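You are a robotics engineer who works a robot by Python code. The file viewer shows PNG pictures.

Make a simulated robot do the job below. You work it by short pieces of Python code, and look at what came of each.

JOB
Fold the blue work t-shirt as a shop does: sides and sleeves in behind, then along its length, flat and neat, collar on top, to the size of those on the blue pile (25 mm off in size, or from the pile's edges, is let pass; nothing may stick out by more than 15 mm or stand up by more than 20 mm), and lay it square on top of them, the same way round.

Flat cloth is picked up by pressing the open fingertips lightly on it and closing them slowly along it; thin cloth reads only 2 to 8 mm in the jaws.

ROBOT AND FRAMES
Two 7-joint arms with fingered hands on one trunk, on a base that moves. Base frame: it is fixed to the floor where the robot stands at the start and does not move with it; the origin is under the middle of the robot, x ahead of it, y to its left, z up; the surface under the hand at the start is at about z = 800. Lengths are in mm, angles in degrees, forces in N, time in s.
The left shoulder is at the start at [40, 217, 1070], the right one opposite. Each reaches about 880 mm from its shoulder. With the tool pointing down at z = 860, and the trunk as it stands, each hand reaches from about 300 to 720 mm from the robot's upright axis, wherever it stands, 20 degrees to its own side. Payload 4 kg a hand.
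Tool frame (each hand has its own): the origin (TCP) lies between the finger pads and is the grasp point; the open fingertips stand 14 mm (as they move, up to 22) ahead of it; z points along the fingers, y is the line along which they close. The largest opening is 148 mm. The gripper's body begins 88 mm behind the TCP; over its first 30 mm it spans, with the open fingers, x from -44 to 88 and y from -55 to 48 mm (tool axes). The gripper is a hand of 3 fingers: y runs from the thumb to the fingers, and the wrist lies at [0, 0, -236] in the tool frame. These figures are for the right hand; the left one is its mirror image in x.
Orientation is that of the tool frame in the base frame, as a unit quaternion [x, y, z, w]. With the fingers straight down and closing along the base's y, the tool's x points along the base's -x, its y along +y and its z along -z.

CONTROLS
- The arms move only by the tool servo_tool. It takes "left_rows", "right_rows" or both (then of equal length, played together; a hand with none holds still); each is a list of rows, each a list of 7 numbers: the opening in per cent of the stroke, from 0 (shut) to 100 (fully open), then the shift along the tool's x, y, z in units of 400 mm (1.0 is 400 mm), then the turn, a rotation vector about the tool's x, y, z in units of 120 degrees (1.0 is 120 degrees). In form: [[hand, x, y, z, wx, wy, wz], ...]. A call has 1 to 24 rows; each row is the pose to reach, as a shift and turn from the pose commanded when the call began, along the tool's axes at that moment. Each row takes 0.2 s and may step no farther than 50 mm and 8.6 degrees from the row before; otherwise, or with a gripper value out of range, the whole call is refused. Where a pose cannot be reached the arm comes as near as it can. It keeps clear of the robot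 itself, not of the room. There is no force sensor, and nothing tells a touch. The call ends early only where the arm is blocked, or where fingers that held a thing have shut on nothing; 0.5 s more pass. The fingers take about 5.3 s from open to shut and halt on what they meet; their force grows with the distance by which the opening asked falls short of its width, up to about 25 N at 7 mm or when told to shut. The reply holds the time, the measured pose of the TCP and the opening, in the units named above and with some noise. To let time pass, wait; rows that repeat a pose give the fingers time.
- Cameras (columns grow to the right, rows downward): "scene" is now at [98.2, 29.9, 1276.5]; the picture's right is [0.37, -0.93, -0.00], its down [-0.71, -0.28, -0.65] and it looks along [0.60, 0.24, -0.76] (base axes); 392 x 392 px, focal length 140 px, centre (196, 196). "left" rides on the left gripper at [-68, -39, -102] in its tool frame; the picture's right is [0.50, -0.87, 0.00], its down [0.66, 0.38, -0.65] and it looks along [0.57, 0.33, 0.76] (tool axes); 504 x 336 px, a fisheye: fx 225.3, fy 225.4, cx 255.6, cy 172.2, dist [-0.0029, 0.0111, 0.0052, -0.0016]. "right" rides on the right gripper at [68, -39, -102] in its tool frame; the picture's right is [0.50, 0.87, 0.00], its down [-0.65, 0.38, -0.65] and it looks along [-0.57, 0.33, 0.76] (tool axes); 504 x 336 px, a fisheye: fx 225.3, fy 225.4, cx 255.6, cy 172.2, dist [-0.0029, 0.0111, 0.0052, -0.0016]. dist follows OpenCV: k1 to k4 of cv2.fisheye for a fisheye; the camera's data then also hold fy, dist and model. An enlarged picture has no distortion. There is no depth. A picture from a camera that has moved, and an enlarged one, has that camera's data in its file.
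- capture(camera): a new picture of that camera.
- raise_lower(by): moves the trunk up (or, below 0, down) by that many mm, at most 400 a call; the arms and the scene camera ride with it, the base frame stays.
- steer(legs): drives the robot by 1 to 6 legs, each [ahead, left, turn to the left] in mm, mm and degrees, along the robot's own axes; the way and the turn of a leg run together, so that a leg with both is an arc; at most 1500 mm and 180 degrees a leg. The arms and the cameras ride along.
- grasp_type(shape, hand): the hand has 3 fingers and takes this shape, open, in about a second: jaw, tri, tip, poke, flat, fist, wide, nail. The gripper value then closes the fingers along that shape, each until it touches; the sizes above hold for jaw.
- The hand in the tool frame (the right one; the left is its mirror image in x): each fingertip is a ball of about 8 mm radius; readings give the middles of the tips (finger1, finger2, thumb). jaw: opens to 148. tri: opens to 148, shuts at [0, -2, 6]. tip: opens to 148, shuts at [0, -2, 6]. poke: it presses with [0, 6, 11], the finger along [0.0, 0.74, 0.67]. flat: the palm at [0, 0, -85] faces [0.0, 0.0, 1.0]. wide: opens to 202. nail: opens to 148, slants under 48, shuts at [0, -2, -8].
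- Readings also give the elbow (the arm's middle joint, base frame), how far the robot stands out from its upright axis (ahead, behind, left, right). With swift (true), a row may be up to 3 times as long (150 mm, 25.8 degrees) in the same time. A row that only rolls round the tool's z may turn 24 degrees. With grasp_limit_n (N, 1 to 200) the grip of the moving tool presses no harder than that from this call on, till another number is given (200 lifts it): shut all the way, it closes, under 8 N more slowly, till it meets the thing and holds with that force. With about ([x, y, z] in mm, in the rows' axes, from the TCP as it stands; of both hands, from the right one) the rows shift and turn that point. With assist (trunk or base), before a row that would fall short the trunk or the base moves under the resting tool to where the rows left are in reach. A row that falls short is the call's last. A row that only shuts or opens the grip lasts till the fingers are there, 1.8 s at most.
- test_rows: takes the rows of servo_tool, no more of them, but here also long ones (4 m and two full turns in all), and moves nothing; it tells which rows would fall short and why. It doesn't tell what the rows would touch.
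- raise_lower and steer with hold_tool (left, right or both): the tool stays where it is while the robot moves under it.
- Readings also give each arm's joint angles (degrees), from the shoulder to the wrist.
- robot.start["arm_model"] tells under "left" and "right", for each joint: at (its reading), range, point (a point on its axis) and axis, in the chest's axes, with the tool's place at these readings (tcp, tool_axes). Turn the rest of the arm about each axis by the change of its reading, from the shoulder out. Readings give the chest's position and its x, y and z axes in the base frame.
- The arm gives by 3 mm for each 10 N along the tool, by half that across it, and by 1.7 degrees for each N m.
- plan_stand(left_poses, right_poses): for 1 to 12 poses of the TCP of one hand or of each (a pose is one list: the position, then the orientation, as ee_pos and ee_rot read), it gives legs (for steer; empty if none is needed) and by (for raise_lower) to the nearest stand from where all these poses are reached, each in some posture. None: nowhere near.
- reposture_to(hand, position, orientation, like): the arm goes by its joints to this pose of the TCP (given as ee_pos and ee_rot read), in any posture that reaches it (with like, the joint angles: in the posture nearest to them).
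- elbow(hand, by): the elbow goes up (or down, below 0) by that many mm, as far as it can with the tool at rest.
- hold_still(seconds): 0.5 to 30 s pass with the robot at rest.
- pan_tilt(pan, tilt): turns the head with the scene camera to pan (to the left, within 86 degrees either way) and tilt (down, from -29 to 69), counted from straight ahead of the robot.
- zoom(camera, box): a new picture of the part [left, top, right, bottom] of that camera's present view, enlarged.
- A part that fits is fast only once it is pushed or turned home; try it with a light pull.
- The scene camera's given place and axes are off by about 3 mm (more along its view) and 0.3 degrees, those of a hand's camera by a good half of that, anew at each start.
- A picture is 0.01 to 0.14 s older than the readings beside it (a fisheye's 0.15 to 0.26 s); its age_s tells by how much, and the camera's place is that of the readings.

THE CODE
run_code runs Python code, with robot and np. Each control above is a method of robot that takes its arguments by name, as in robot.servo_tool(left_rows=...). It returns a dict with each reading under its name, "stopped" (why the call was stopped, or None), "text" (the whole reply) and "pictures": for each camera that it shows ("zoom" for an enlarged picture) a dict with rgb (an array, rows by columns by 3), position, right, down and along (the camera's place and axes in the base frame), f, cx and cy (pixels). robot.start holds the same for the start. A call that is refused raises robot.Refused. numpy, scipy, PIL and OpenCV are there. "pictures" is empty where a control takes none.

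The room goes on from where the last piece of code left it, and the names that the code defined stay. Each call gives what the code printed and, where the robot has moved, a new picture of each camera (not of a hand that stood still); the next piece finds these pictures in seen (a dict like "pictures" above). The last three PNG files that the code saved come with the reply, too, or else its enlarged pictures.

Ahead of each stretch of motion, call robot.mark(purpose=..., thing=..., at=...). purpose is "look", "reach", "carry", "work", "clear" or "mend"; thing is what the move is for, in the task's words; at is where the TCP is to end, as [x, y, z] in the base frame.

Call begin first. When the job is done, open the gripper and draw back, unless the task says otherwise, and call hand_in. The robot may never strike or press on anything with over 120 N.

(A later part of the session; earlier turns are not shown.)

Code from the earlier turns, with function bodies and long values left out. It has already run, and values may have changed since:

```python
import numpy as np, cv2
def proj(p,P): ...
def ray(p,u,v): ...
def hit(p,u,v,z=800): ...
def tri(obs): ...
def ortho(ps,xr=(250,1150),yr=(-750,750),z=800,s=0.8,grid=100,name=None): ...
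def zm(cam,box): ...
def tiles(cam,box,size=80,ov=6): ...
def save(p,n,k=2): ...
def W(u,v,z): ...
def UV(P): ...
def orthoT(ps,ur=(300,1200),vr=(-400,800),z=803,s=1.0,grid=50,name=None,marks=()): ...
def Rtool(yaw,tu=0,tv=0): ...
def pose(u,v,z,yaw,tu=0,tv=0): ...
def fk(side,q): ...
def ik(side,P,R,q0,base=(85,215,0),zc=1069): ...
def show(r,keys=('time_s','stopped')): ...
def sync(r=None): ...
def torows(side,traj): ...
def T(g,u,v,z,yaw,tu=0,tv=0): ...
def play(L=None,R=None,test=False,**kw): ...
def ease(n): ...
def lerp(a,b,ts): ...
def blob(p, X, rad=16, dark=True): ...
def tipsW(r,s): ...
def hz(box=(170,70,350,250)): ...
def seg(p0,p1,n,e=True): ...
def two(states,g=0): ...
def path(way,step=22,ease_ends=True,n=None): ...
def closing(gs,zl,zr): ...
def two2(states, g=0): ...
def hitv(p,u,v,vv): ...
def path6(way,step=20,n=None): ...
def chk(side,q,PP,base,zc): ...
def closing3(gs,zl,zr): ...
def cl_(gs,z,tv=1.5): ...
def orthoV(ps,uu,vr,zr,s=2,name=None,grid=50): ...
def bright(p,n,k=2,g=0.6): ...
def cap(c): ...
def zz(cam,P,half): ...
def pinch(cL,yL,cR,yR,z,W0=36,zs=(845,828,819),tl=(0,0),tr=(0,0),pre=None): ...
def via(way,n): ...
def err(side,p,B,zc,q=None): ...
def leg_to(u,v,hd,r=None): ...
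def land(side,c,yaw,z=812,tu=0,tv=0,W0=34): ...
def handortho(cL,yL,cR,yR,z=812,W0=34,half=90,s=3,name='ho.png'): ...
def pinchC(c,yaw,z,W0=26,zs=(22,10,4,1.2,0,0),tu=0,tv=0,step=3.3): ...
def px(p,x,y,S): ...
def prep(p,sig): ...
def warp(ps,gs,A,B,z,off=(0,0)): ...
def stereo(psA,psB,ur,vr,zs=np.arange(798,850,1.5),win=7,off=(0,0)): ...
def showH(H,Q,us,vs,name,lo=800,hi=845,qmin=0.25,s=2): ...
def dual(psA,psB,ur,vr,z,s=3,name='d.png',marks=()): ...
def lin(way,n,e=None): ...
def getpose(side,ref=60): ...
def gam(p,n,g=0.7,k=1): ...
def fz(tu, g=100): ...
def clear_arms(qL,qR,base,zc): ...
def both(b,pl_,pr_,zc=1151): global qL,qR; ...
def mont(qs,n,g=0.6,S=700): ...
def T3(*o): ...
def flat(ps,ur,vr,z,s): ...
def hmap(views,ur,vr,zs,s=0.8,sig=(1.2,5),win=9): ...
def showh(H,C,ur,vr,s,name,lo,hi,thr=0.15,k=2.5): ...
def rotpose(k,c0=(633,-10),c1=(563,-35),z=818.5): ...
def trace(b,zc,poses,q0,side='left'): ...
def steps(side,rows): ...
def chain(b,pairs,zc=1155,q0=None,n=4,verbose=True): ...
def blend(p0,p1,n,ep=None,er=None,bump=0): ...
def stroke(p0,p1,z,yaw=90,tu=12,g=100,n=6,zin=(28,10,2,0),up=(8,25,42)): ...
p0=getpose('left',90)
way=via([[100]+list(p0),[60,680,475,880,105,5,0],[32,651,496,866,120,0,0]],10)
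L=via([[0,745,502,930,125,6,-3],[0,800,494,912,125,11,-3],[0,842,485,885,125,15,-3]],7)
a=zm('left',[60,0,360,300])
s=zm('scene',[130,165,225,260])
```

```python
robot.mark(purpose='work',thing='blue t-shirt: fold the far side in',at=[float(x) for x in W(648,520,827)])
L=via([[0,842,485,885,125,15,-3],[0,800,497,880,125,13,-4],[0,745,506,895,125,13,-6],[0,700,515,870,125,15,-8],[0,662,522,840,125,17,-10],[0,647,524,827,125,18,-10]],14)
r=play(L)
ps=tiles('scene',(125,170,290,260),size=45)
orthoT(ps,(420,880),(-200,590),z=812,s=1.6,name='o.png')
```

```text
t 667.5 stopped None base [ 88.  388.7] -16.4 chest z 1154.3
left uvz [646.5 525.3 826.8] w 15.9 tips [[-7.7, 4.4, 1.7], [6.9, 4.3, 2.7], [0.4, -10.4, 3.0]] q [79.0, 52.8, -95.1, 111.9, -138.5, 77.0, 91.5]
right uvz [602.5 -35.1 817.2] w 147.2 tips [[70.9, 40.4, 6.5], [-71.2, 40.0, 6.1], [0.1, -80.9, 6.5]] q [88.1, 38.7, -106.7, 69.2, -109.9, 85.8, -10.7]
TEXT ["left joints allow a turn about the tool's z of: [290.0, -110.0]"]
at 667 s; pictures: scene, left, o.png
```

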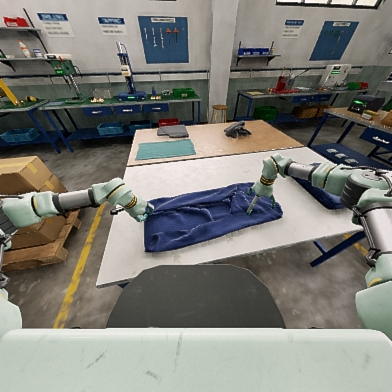

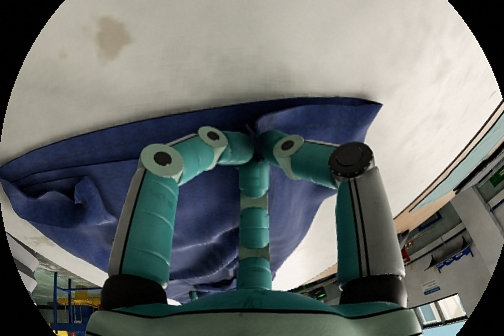

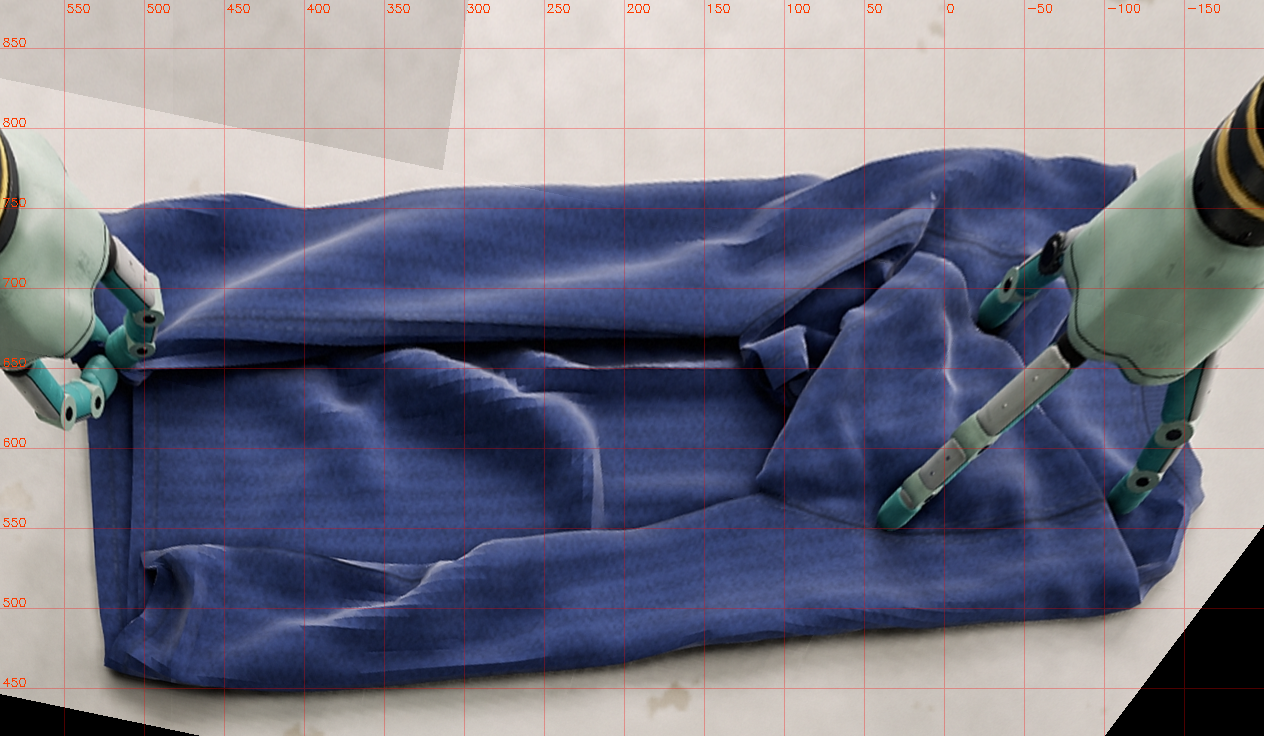

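```python
L=lin([[0,647,524,827,125,18,-10],[0,636,522,825,125,18,-10]],2)
L+=[T(g,636-0.25*g,522+0.15*g,825+0.22*g,125,18,-10) for g in (5,10,15,20,24,28)]
L+=via([[28,629,526,831,125,18,-10],[28,615,528,862,127,12,-7],[28,570,510,880,135,4,-2],[28,528,490,872,140,0,0]],10)
print(steps('left',L)); r=play(L)
lb=zm('left',[150,20,370,240]); sb=zm('scene',[128,205,178,255]); mont([sb,lb],'a.png',0.5,700)
```

```text
[18.   4.2]
t 671.5 stopped None base [ 88.  388.7] -16.4 chest z 1153.9
left uvz [526.8 491.8 871.6] w 41.1 tips [[-23.7, 13.8, 5.5], [25.0, 13.6, 6.6], [0.0, -29.2, 6.0]] q [87.4, 44.3, -95.7, 122.2, -127.5, 102.0, 108.2]
right uvz [602.4 -35.4 817.2] w 147.7 tips [[70.9, 40.4, 6.5], [-71.2, 40.0, 6.1], [0.6, -81.6, 5.1]] q [88.1, 38.7, -106.8, 69.2, -109.9, 85.9, -10.8]
TEXT ["left joints allow a turn about the tool's z of: [290.0, -90.0]"]
at 671 s; pictures: scene, left, a.png
```

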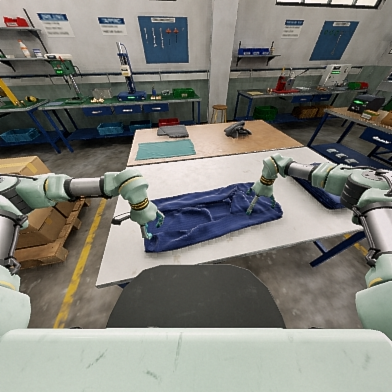

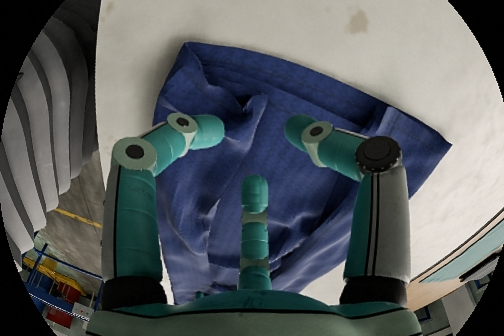

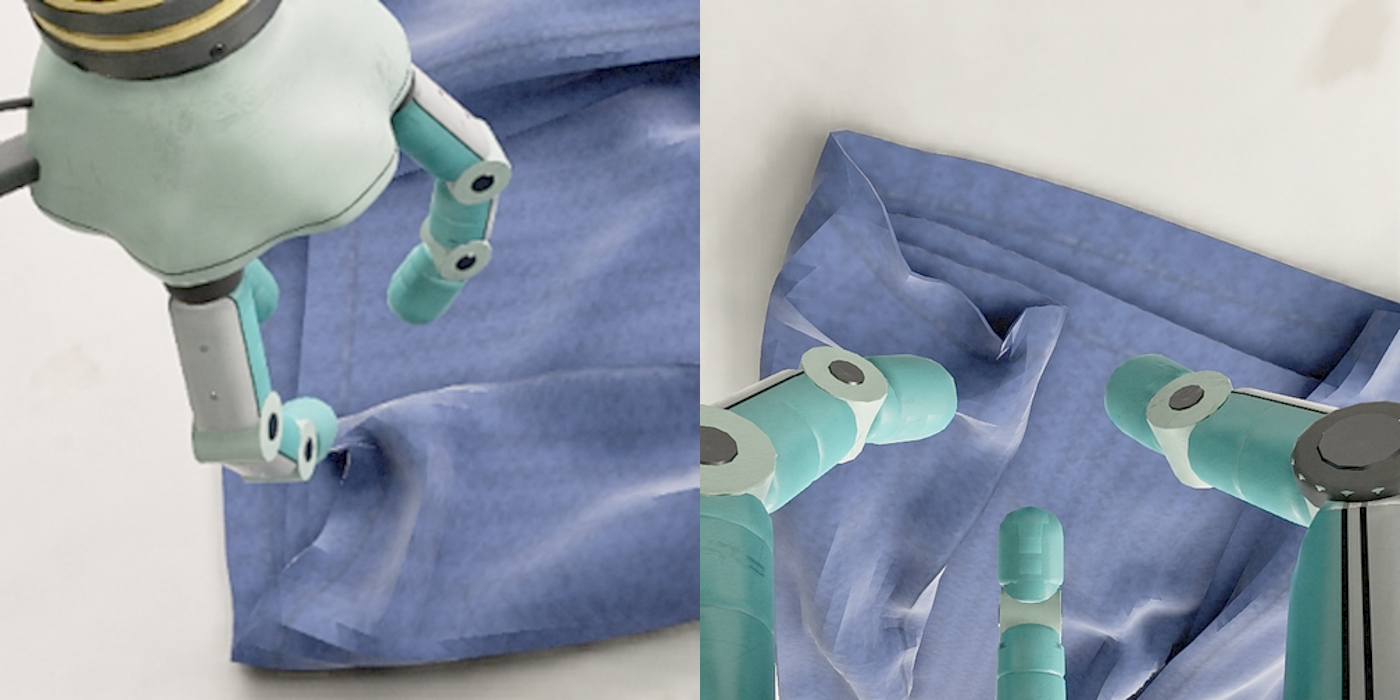

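```python
for q in [(363,308),(300,355),(215,275),(330,420)]:
    print([UV(hit(*px(lb,*q,700),z)).round(0) for z in (806,814)])
P,e=tri([px(sb,345,455,700),px(lb,298,355,700)]); print(UV(P),e)
```

```text
[array([532., 507., 806.]), array([530., 510., 814.])]
[array([518., 485., 806.]), array([517., 489., 814.])]
[array([486., 501., 806.]), array([487., 504., 814.])]
[array([536., 465., 806.]), array([534., 470., 814.])]
[516.2 491.8 820.4] [array([-0.4,  0.6]), array([0.4, 0.6])]
at 671 s; pictures: none, as the robot has not moved
```

```python
robot.mark(purpose='work',thing='blue t-shirt: pull the near side seam straight',at=[float(x) for x in W(520,488,820)])
L=lin([[28,528,490,872,140,0,0],[28,521,488,842,140,0,0]],3)+pinchC((520,488),140,820,W0=28,zs=(10,3,0))
L+=lin([[0,520,488,820,140,0,0],[0,518,494,856,140,0,0]],3)
print(len(L)); r=play(L)
a=zm('left',[130,20,380,270]); s=zm('scene',[128,200,198,270]); mont([a,s],'a.png',0.5,700)
```

```text
19
t 676.3 stopped None base [ 88.  388.7] -16.4 chest z 1153.9
left uvz [517.3 495.7 855.5] w 17.9 tips [[-7.3, 4.0, 1.5], [8.4, 3.7, 2.0], [-0.6, -10.6, 3.2]] q [84.9, 45.0, -95.9, 123.9, -130.0, 101.2, 109.7]
right uvz [602.4 -35.4 816.9] w 146.1 tips [[70.9, 40.4, 6.5], [-71.2, 40.0, 6.1], [0.2, -82.3, 5.7]] q [88.1, 38.7, -106.8, 69.1, -109.9, 85.9, -10.8]
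TEXT ["left joints allow a turn about the tool's z of: [300.0, -90.0]"]
at 677 s; pictures: scene, left, a.png
```

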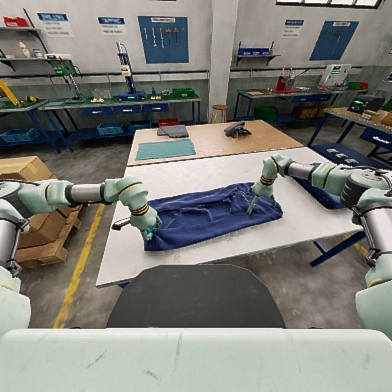

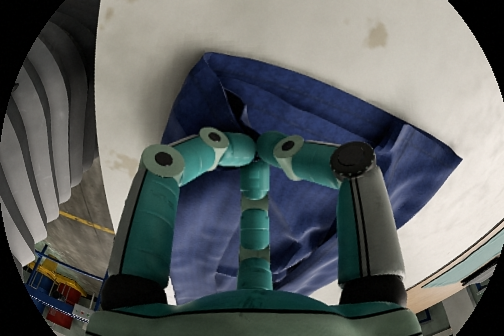

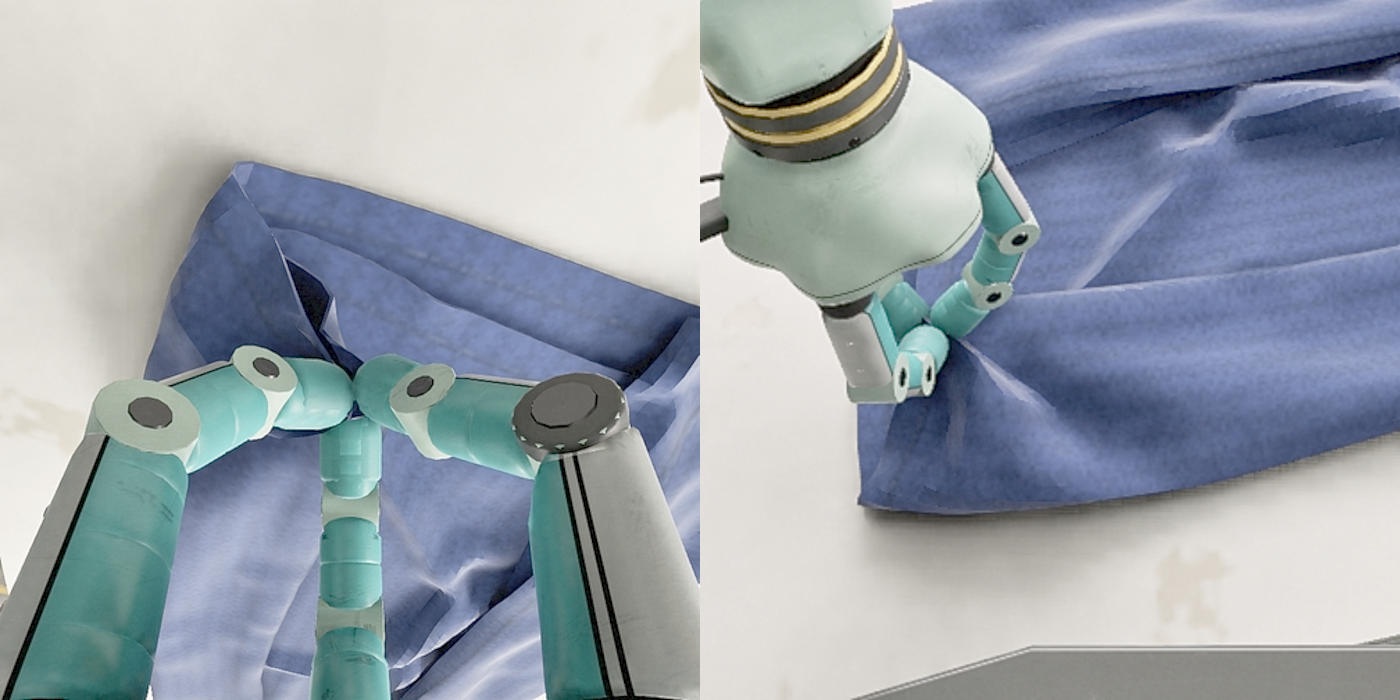

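```python
robot.mark(purpose='work',thing='blue t-shirt: fold the near side in',at=[float(x) for x in W(562,516,826)])
L=via([[0,518,494,856,140,0,0],[0,512,506,884,145,-2,-2],[0,535,513,864,150,-7,-5],[0,556,517,838,153,-11,-8],[0,563,518,826,155,-13,-9]],11)
r=play(L)
ps=tiles('scene',(125,170,290,260),size=45)
orthoT(ps,(420,880),(-200,590),z=812,s=1.6,name='o.png')
```

```text
t 679.4 stopped None base [ 88.  388.7] -16.4 chest z 1153.5
left uvz [562.3 519.5 825.8] w 17.7 tips [[-6.7, 3.5, 2.1], [8.4, 3.7, 2.0], [-0.6, -10.6, 3.2]] q [78.2, 48.9, -91.2, 102.6, -112.8, 94.6, 99.1]
right uvz [602.6 -35.  817.3] w 147.4 tips [[70.9, 40.4, 6.5], [-71.2, 40.0, 6.1], [-0.2, -81.3, 6.9]] q [88.2, 38.7, -106.7, 69.3, -110.0, 85.9, -10.6]
TEXT ["left joints allow a turn about the tool's z of: [270.0, -100.0]"]
at 680 s; pictures: scene, left, o.png
```

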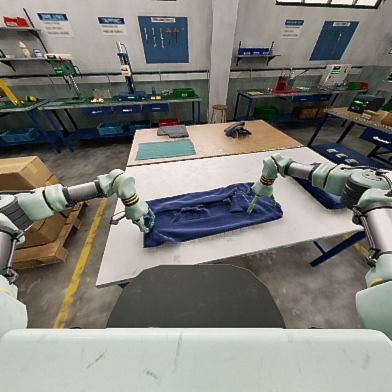

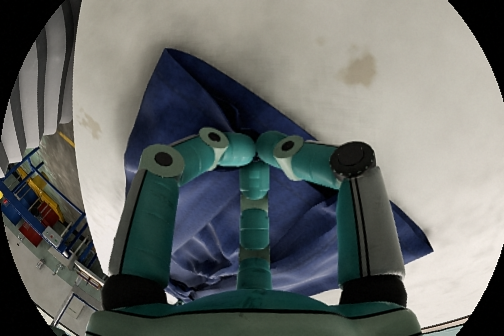

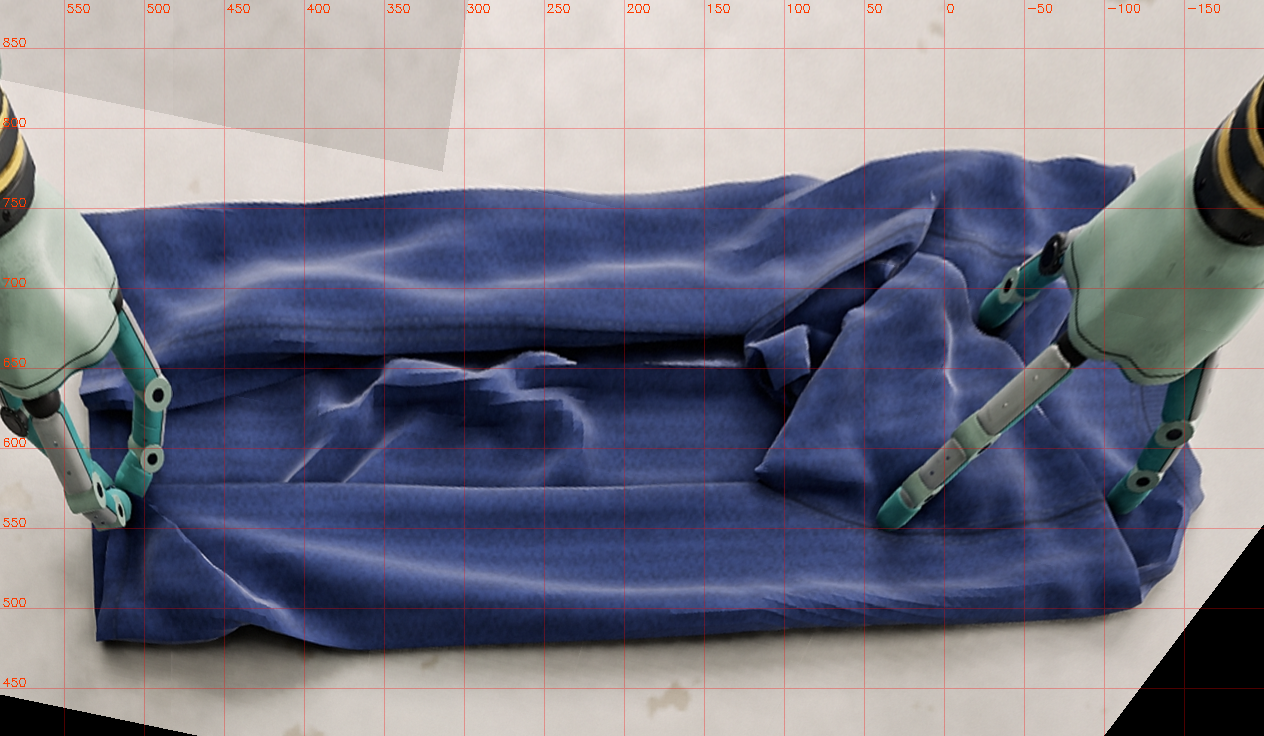

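```python
robot.mark(purpose='clear',thing='blue t-shirt: near flap',at=[float(x) for x in W(700,500,885)])
L=[T(g,563+0.25*g,518+0.1*g,826+0.2*g,155,-13,-9) for g in (5,10,15,20,24,28)]
L+=via([[28,570,521,831.6,155,-13,-9],[30,585,522,865,158,-9,-6],[32,650,505,890,170,-2,-2],[34,705,490,890,180,3,0]],10)
R=via([[100,602,-36,816.5,94,0,0],[100,602,-36,850,94,0,0],[100,580,0,890,80,0,0],[100,535,230,900,30,0,0]],16)
R=[(min(100,max(34,100-6*(i-4))),P_,R_) for i,(g,P_,R_) in enumerate(R)]
print(steps('left',L),steps('right',R)); r=play(L,R)
ps=tiles('scene',(125,170,290,260),size=45)
orthoT(ps,(420,880),(-200,590),z=812,s=1.6,name='o.png')
```

```text
[22.5  4.5] [24.7  6.8]
t 683.6 stopped None base [ 88.  388.7] -16.4 chest z 1153.5
left uvz [704.3 492.3 890.1] w 48.6 tips [[-28.7, 16.1, 6.4], [27.9, 16.6, 5.6], [0.2, -32.9, 6.2]] q [88.7, 34.8, -92.5, 81.6, -125.4, 102.6, 116.8]
right uvz [534.5 231.4 900.4] w 49.9 tips [[26.6, 15.0, 4.7], [-26.3, 15.3, 6.0], [-0.6, -32.0, 6.0]] q [91.0, 23.5, -94.3, 102.9, -122.8, 104.0, 95.0]
TEXT ["left joints allow a turn about the tool's z of: [290.0, -70.0]", "right joints allow a turn about the tool's z of: [100.0, -270.0]"]
at 684 s; pictures: scene, right, left, o.png
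```

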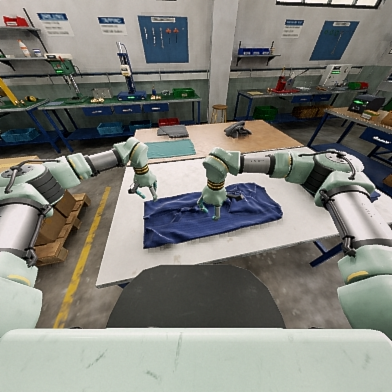

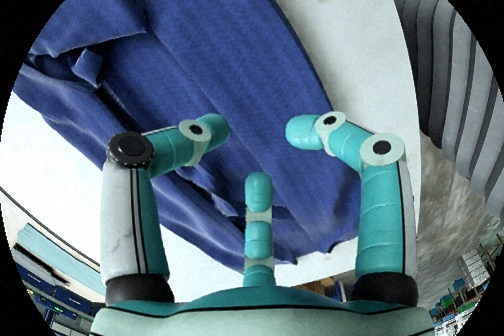

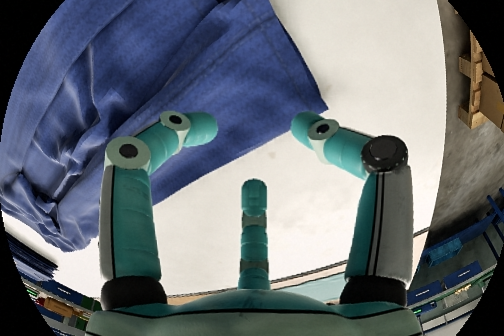

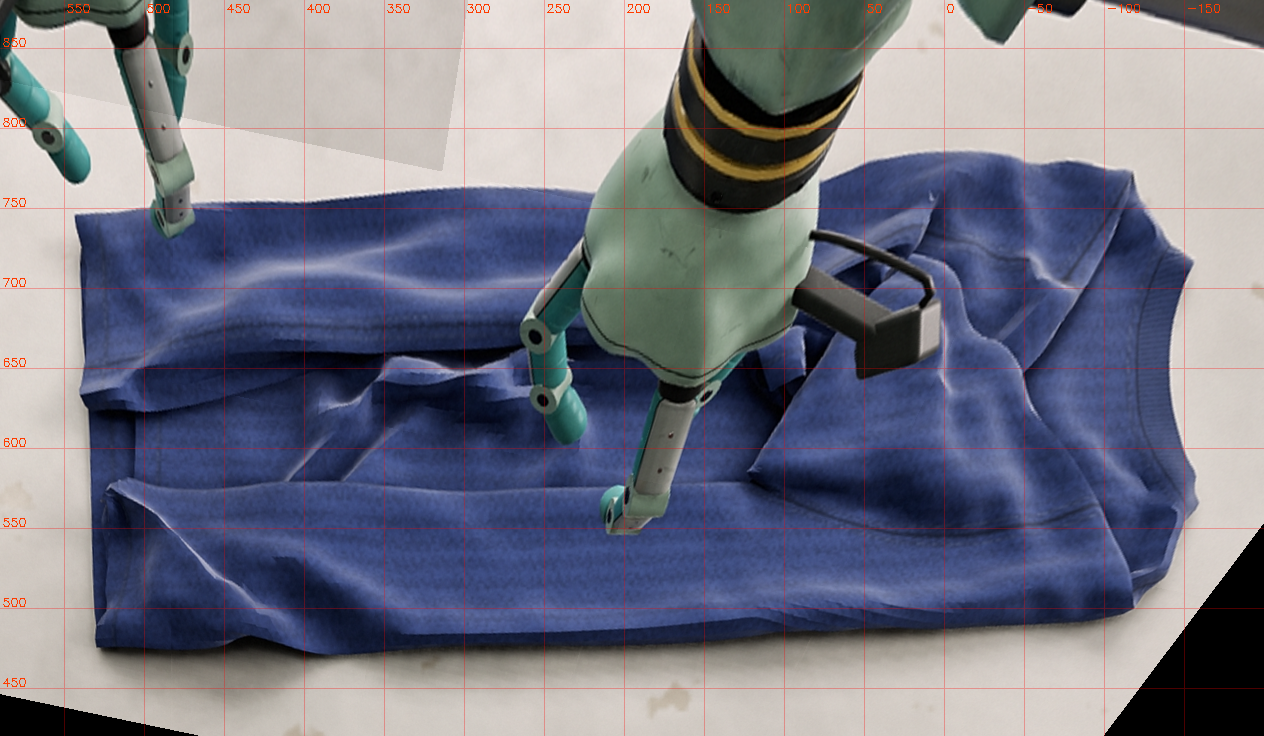

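```python
b=(88,450,-11.7)
cur=((704,553,890,180,3,0),(534,292,900,30,0,0))
q=chain(b,[cur,((697,493,860,180,0,0),(528,506,860,0,0,0)),((697,493,814,180,0,0),(528,506,814,0,0,0)),((697,481,814,180,0,0),(528,481,814,0,0,0)),
  ((700,440,930,180,4,20),(530,440,930,0,0,20)),((712,405,870,180,8,35),(542,405,870,0,4,35)),((714,385,835,180,10,38),(544,385,835,0,6,38))])
```

```text
(88, 450, -11.7) [704 553 890] [  88.   35.  -92.   82. -125.  102.  117.] 0.0 [  90.   23.  -94.  103. -123.  104.   96.] 0.0 clear 305
(88, 450, -11.7) [697 493 860] [  85.   26.  -92.   75. -125.  102.  119.] 0.0 [  81.   -8.  -91.   83. -133.  108.  135.] 0.0 clear 130
(88, 450, -11.7) [697 493 814] [  80.   25.  -92.   72. -126.   97.  119.] 0.0 [  77.   -8.  -94.   81. -135.  105.  135.] 0.0 clear 128
(88, 450, -11.7) [697 481 814] [  80.   24.  -92.   71. -126.   97.  120.] 0.0 [  77.   -5.  -94.   85. -135.  105.  135.] 0.0 clear 136
(88, 450, -11.7) [700 440 930] [  97.    6. -107.   60. -128.  118.  113.] 0.0 [  78.   13.  -76.  100. -125.  102.  133.] 0.0 clear 129
(88, 450, -11.7) [712 405 870] [  86.  -16. -120.   25. -134.  120.   99.] 0.0 [  62.   24.  -68.  103. -124.   85.  126.] 0.0 clear 107
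(88, 450, -11.7) [714 385 835] [  77.  -21. -100.   14. -162.  121.   94.] 12.7 [  56.   27.  -67.  103. -123.   79.  122.] 0.0 clear 99
at 684 s; pictures: none, as the robot has not moved
```

```python
robot.mark(purpose='reach',thing='blue t-shirt: hem, for the length fold',at=[float(x) for x in W(697,493,850)])
r=robot.steer(legs=[leg_to(88,428,-11.7)]); show(r); sync()
pl0=getpose('left',180); pr0=getpose('right',0)
L=blend([34]+list(pl0),[32,697,493,852,180,0,0],10); R=blend([34]+list(pr0),[32,528,505,852,0,0,0],10,bump=12)
print(steps('left',L),steps('right',R)); r=play(L,R)
PL=tiles('left',(120,0,400,200),size=100); PR=tiles('right',(120,0,400,200),size=100)
orthoT(PL,(600,780),(420,570),z=808,s=4.5,grid=20,name='a.png'); orthoT(PR,(450,630),(420,570),z=808,s=4.5,grid=20,name='b.png')
```

```text
t 685.0 stopped None base [ 84.  435.8] -16.2 chest z 1153.5
left uvz [704.5 535.7 889.4] w 48.6 tips [[-28.7, 16.1, 6.4], [27.9, 16.6, 5.6], [0.2, -32.9, 6.2]] q [88.6, 34.8, -92.5, 81.5, -125.4, 102.5, 116.8]
right uvz [534.9 274.7 900.7] w 50.7 tips [[29.3, 17.3, 6.2], [-28.1, 17.3, 5.9], [-0.3, -33.0, 5.7]] q [91.1, 23.5, -94.3, 102.9, -122.8, 104.0, 95.0]
[7.1 0.3] [29.4  3. ]
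t 687.6 stopped None base [ 83.9 435.6] -16.3 chest z 1153.5
left uvz [697.2 491.  851.5] w 46.8 tips [[-26.8, 16.2, 5.9], [27.4, 15.4, 5.8], [0.3, -32.4, 6.4]] q [84.7, 28.0, -92.4, 75.3, -124.8, 101.3, 118.0]
right uvz [527.9 503.6 852.6] w 48.9 tips [[26.0, 15.7, 6.1], [-27.8, 15.7, 6.4], [-0.2, -32.3, 6.6]] q [81.8, -10.2, -91.7, 80.8, -132.3, 107.3, 135.4]
TEXT ["left joints allow a turn about the tool's z of: [290.0, -70.0]", "right joints allow a turn about the tool's z of: [50.0, -310.0]"]
at 688 s; pictures: scene, right, left, a.png, b.png
```

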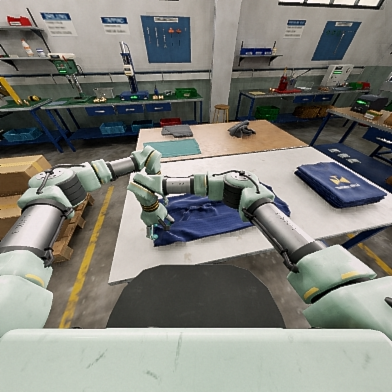

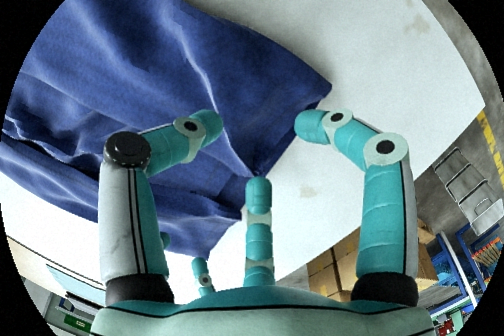

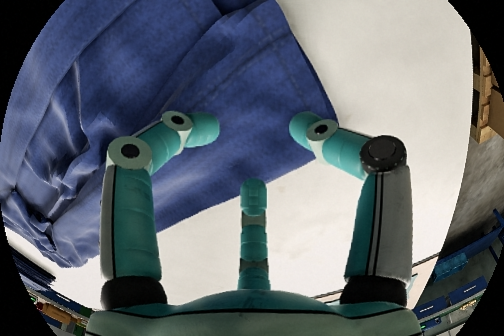

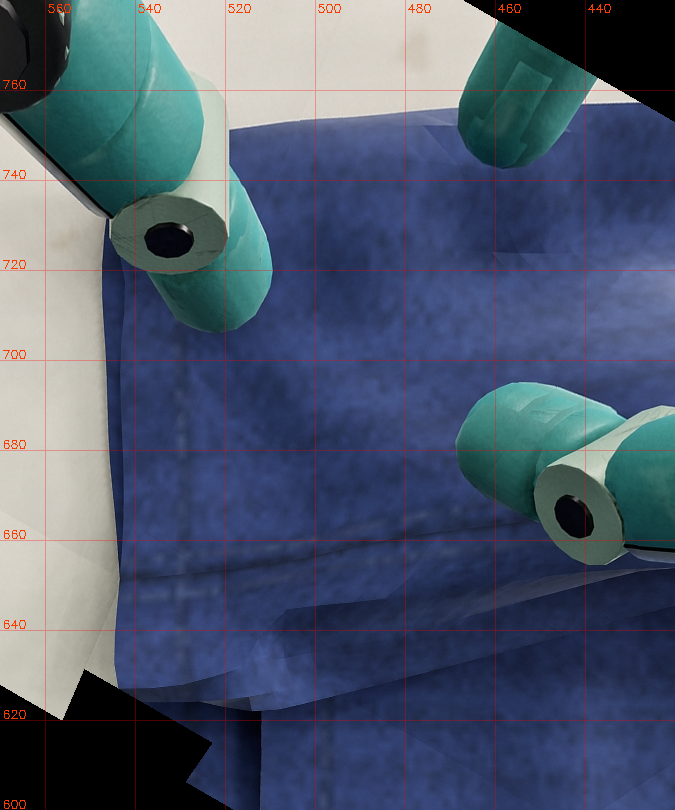

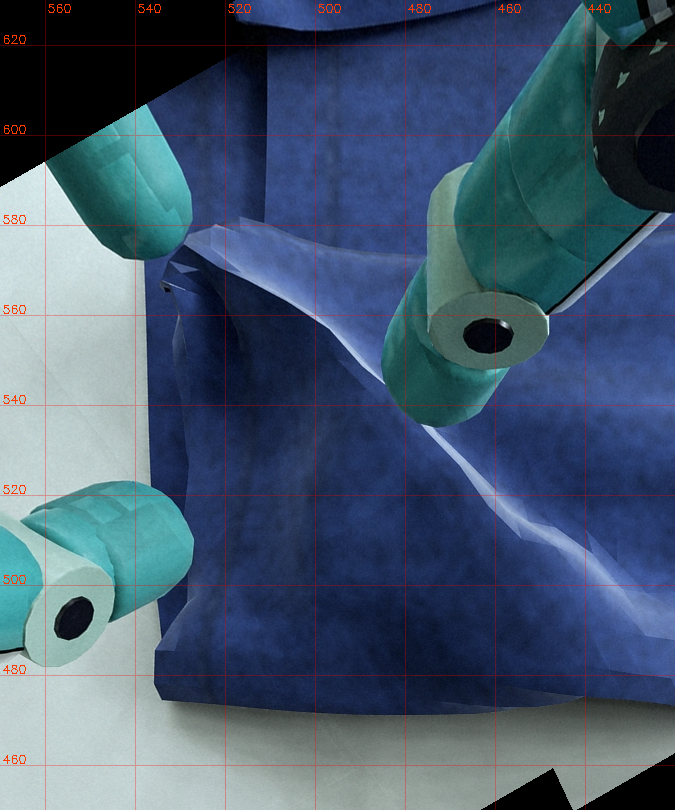

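```python
robot.mark(purpose='reach',thing='blue t-shirt: pinch the hem with its flaps',at=[float(x) for x in W(697,486,814)])
L=[];R=[]
for z in (838,825,818,815,814,814):
    L.append(T(35,697,499,z,180,0,0)); R.append(T(34,528,512,z,0,0,0))
for k in list(np.linspace(1,0,11)[1:])+[0,0]:
    gl=35*k; gr=34*k
    L.append(T(gl,697,499-0.37*(35-max(gl,3)),814,180,0,0)); R.append(T(gr,528,512-0.74*(34-max(gr,3)),814,0,0,0))
L+=lin([[0,697,487.2,814,180,0,0],[0,697,482,835,180,0,1],[0,697,474,868,180,0,5]],5); R+=lin([[0,528,489,814,0,0,0],[0,528,483,835,0,0,1],[0,528,474,868,0,0,5]],5)
print(len(L)); r=play(L,R)
a=zm('left',[110,10,400,300]); b_=zm('right',[110,10,400,300]); mont([a,b_],'a.png',0.5,700)
s=zm('scene',[135,185,215,265]); gam(s,'s.png',0.55,2)
```

```text
23
t 693.1 stopped None base [ 83.9 435.6] -16.3 chest z 1153.5
left uvz [696.6 472.4 868. ] w 17.4 tips [[-9.9, 2.9, 1.9], [7.7, 4.4, 2.1], [-0.2, -11.0, 3.5]] q [88.0, 22.9, -95.6, 72.5, -126.1, 105.9, 118.2]
right uvz [528.6 472.6 868.7] w 14.3 tips [[8.4, 4.7, 2.5], [-7.3, 4.4, 3.2], [-0.6, -9.2, 3.0]] q [81.6, -2.3, -88.3, 88.8, -130.9, 105.3, 135.9]
TEXT ["left joints allow a turn about the tool's z of: [290.0, -70.0]", "right joints allow a turn about the tool's z of: [50.0, -320.0]"]
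at 693 s; pictures: scene, right, left, a.png, s.png
```

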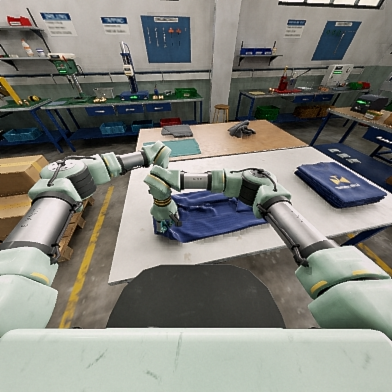

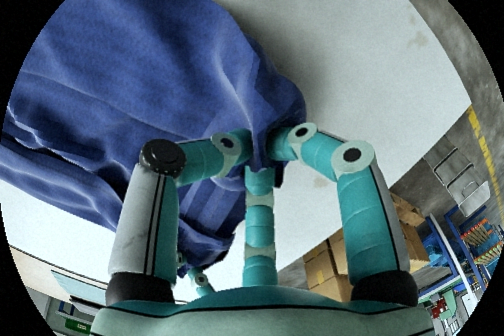

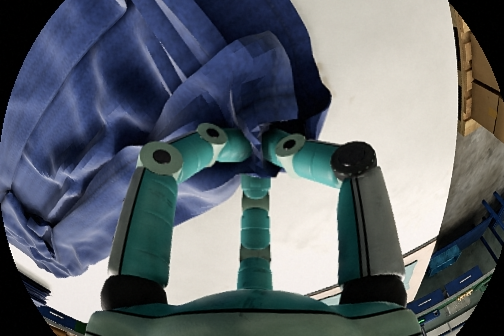

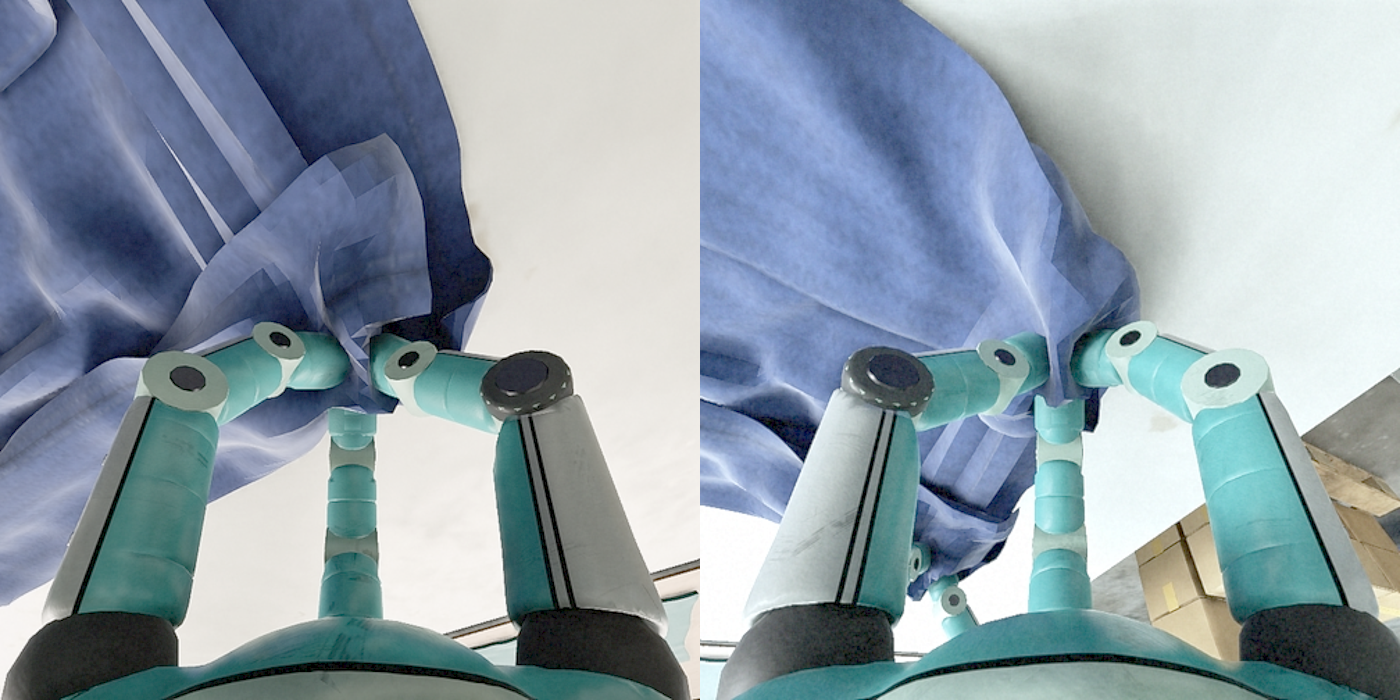

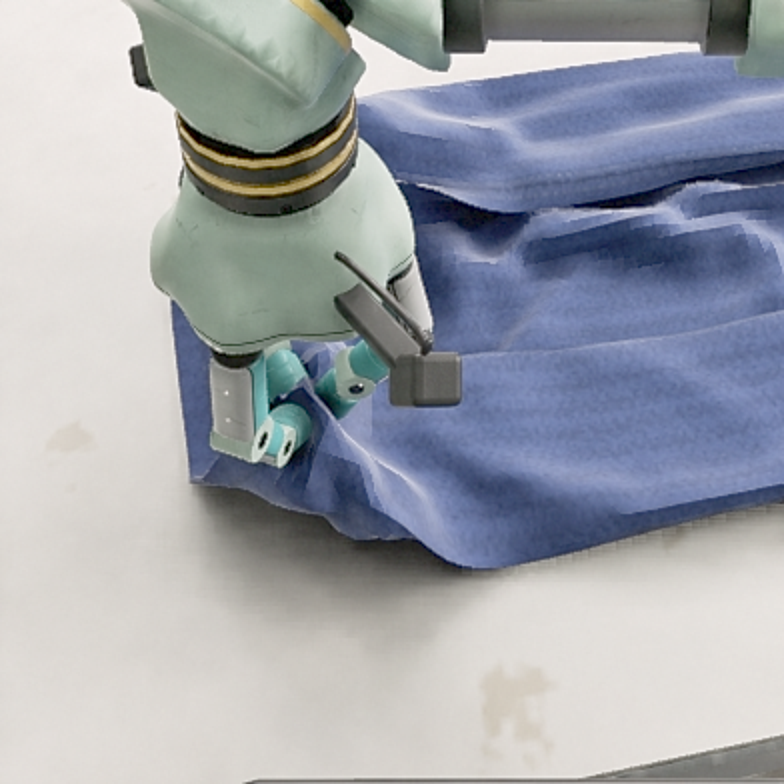

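```python
sb=zm('scene',[140,215,176,251]); lb=zm('left',[220,0,400,180]); mont([sb,lb],'a.png',0.5,700)
pl=cap('left'); pr=cap('right'); sc=zm('scene',[135,195,195,255])
for z in (803,830):
    orthoT([pl],(470,780),(420,570),z=z,s=3,grid=20,name='b%d.png'%z)
```

```text
at 693 s; pictures: a.png, b803.png, b830.png
```

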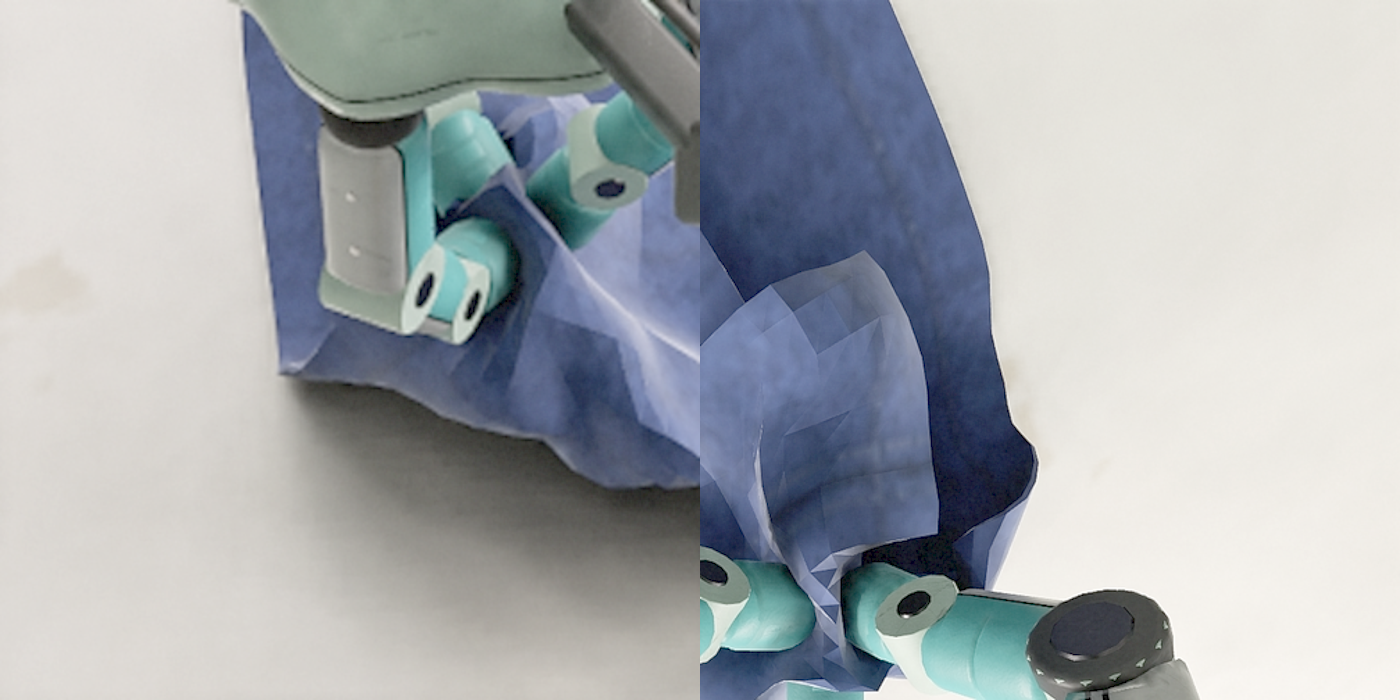

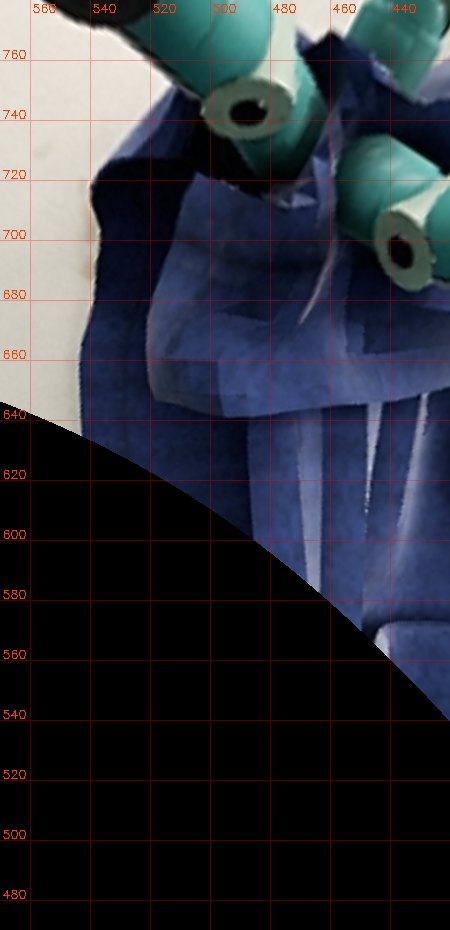

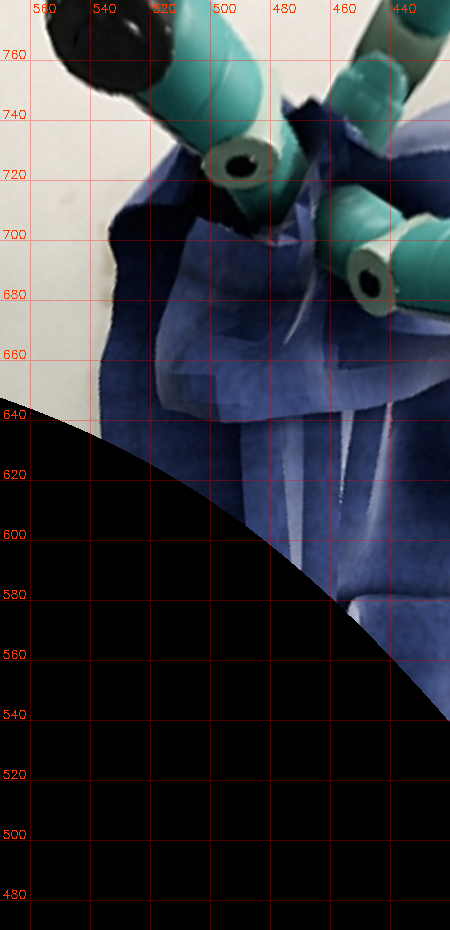

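```python
p=cap('scene')
s=zm('scene',[0,130,200,330]); gam(s,'s.png',0.7,2)
for q in [(60,325),(105,205),(50,265),(0,270),(75,210)]:
    print(q,UV(hit(p,*q,0)).round(0))
for q in [(109,280),(128,172)]: print(q,UV(hit(p,*q,800)).round(0))
cur=((697,474,868,180,0,5),(528,474,868,0,0,5))
for b,zc in [((85,760,-12),1155),((85,820,-12),1155),((85,760,0),1155),((85,820,-12),1050)]:
  for yl in (180,0):
    o=b[1]-436
    c0=((697,474+o,868,180,0,5),(528,474+o,868,0,0,5))
    print('yl',yl,'zc',zc)
    chain(b,[c0,((690,700,850,yl,0,-20),(520,700,850,0,0,-20)),((690,695,803,yl,0,-55),(520,695,803,0,0,-55))],zc=zc,n=6)
```

```text
(60, 325) [ 440. 1357.   -0.]
(105, 205) [1596. 1320.    0.]
(50, 265) [ 914. 1637.    0.]
(0, 270) [ 957. 2055.    0.]
(75, 210) [1583. 1666.    0.]
(109, 280) [391. 689. 800.]
(128, 172) [1063.  709.  800.]
yl 180 zc 1155
(85, 760, -12) [697 798 868] [  87.   23.  -96.   71. -126.  106.  117.] 0.0 [  81.   -3.  -89.   88. -131.  105.  135.] 0.0 clear 138
(85, 760, -12) [690 700 850] [  75.   23.  -79.   73. -120.   88.  123.] 0.0 [  89.   -4. -105.   88. -133.  117.  132.] 0.0 clear 138
(85, 760, -12) [690 695 803] [ 51.  28. -55.  69. -96.  66.  99.] 0.0 [  79.  -21. -119.   66. -162.  150.  107.] 27.7 clear 131
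yl 0 zc 1155
(85, 760, -12) [697 798 868] [  87.   23.  -96.   71. -126.  106.  117.] 0.0 [  81.   -3.  -89.   88. -131.  105.  135.] 0.0 clear 138
(85, 760, -12) [690 700 850] [  84.   24.  -95.   73. -104.   75.  -53.] 0.0 [  89.   -4. -105.   88. -133.  117.  132.] 0.0 clear 141
(85, 760, -12) [690 695 803] [ 58.  31. -71.  69. -80.  56. -82.] 0.0 [  79.  -21. -119.   66. -162.  150.  107.] 27.7 clear 139
yl 180 zc 1155
(85, 820, -12) [697 858 868] [  87.   23.  -96.   71. -126.  106.  117.] 0.0 [  81.   -3.  -89.   88. -131.  105.  135.] 0.0 clear 138
(85, 820, -12) [690 700 850] [  76.   14.  -79.   64. -121.   87.  124.] 0.0 [  90.    4. -106.   95. -134.  115.  131.] 0.0 clear 139
(85, 820, -12) [690 695 803] [  52.   21.  -56.   64. -101.   64.  102.] 0.0 [  84.  -21. -131.   68. -141.  134.  118.] 0.0 clear 110
yl 0 zc 1155
(85, 820, -12) [697 858 868] [  87.   23.  -96.   71. -126.  106.  117.] 0.0 [  81.   -3.  -89.   88. -131.  105.  135.] 0.0 clear 138
(85, 820, -12) [690 700 850] [  83.   14.  -95.   64. -104.   76.  -52.] 0.0 [  90.    4. -106.   95. -134.  115.  131.] 0.0 clear 142
(85, 820, -12) [690 695 803] [ 59.  24. -71.  64. -85.  54. -77.] 0.0 [  84.  -21. -131.   68. -141.  134.  118.] 0.0 clear 120
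yl 180 zc 1155
(85, 760, 0) [697 798 868] [  87.    3.  -97.   52. -124.  105.  106.] 0.0 [  80.   11.  -87.   99. -133.  106.  144.] 0.0 clear 116
(85, 760, 0) [690 700 850] [  77.    4.  -80.   54. -118.   89.  111.] 0.0 [  88.   10. -104.  100. -134.  119.  140.] 0.0 clear 116
(85, 760, 0) [690 695 803] [ 57.  10. -58.  50. -98.  73.  86.] 0.0 [  85.  -17. -132.   69. -133.  134.  125.] 0.0 clear 80
yl 0 zc 1155
(85, 760, 0) [697 798 868] [  87.    3.  -97.   52. -124.  105.  106.] 0.0 [  80.   11.  -87.   99. -133.  106.  144.] 0.0 clear 116
(85, 760, 0) [690 700 850] [  82.    4.  -93.   54. -103.   80.  -66.] 0.0 [  88.   10. -104.  100. -134.  119.  140.] 0.0 clear 119
(85, 760, 0) [690 695 803] [ 61.  12. -71.  50. -84.  66. -94.] 0.0 [  85.  -17. -132.   69. -133.  134.  125.] 0.0 clear 90
yl 180 zc 1050
(85, 820, -12) [697 858 868] [  98.   23.  -96.   71. -122.  115.  112.] 0.0 [  92.   -3.  -83.   88. -124.  113.  132.] 0.0 clear 137
(85, 820, -12) [690 700 850] [  86.   15.  -78.   67. -118.   97.  123.] 0.0 [ 101.    5. -101.   97. -127.  123.  125.] 0.0 clear 143
(85, 820, -12) [690 695 803] [  60.   25.  -55.   76. -104.   70.  115.] 0.0 [ 101.  -20. -128.   79. -130.  135.  118.] 0.0 clear 124
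yl 0 zc 1050
(85, 820, -12) [697 858 868] [  98.   23.  -96.   71. -122.  115.  112.] 0.0 [  92.   -3.  -83.   88. -124.  113.  132.] 0.0 clear 137
(85, 820, -12) [690 700 850] [  93.   15.  -92.   67. -102.   86.  -53.] 0.0 [ 101.    5. -101.   97. -127.  123.  125.] 0.0 clear 143
(85, 820, -12) [690 695 803] [ 68.  28. -71.  76. -89.  58. -63.] 0.0 [ 101.  -20. -128.   79. -130.  135.  118.] 0.0 clear 130
at 693 s; pictures: s.png
```

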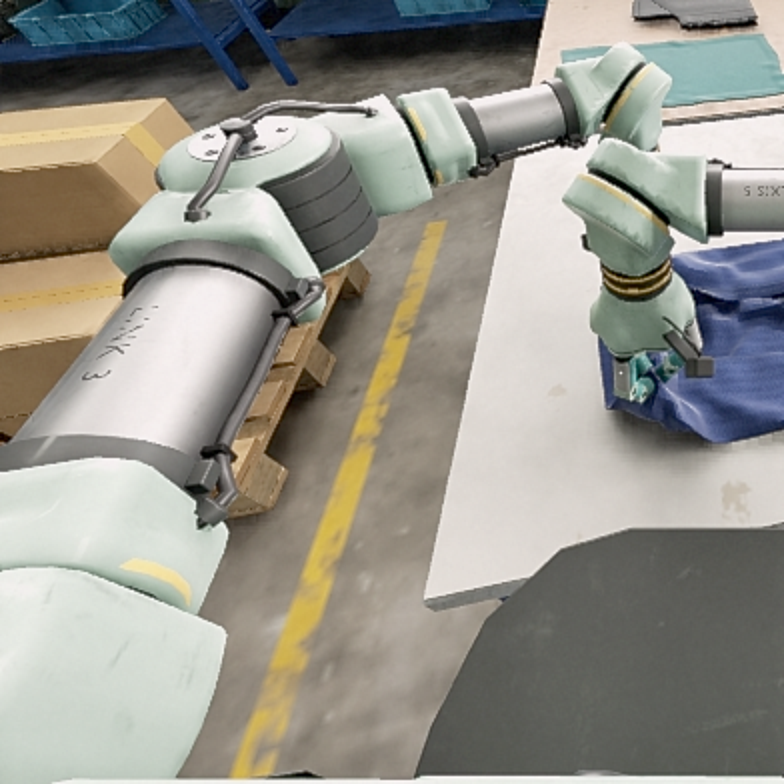

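```python
robot.mark(purpose='work',thing='blue t-shirt: draw its hem to the table edge',at=[float(x) for x in W(692,672,830)])
L=via([[0,697,474,868,180,0,5],[0,697,488,845,180,0,2],[0,696,505,830,180,0,0]],4); R=via([[0,528,474,868,0,0,5],[0,528,488,845,0,0,2],[0,526,505,830,0,0,0]],4)
r=play(L,R)
r=robot.steer(legs=[leg_to(84,600,-11.7)]); show(r); sync()
a=zm('left',[110,0,420,310]); b_=zm('right',[110,0,420,310]); mont([a,b_],'a.png',0.5,700)
ps=tiles('scene',(125,170,300,265),size=50)
orthoT(ps,(420,880),(-40,750),z=808,s=1.6,name='o.png')
```

```text
t 694.7 stopped None base [ 84.  435.6] -16.3 chest z 1153.5
left uvz [696.4 503.3 830.2] w 17.4 tips [[-8.8, 3.9, 2.4], [7.7, 4.4, 2.1], [-0.2, -11.0, 3.5]] q [82.3, 29.5, -92.3, 76.0, -125.5, 98.8, 118.4]
right uvz [526.3 503.5 830.2] w 14.3 tips [[8.4, 4.7, 2.5], [-7.3, 4.4, 3.2], [-0.6, -9.2, 3.0]] q [79.5, -9.9, -93.1, 80.6, -133.4, 104.9, 136.3]
TEXT ["left joints allow a turn about the tool's z of: [290.0, -70.0]", "right joints allow a turn about the tool's z of: [50.0, -320.0]"]
t 696.7 stopped None base [ 85.4 597.9] -16.8 chest z 1153.5
left uvz [696.9 669.3 829.8] w 17.4 tips [[-8.8, 3.9, 2.4], [7.7, 4.4, 2.1], [-0.2, -11.0, 3.5]] q [82.4, 29.5, -92.5, 76.0, -125.6, 99.0, 118.4]
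right uvz [527.  669.7 830.1] w 14.3 tips [[9.5, 4.4, 2.7], [-7.3, 4.4, 3.2], [-0.6, -9.2, 3.0]] q [79.6, -10.3, -93.2, 80.1, -133.2, 105.1, 136.0]
at 697 s; pictures: scene, right, left, a.png, o.png
```

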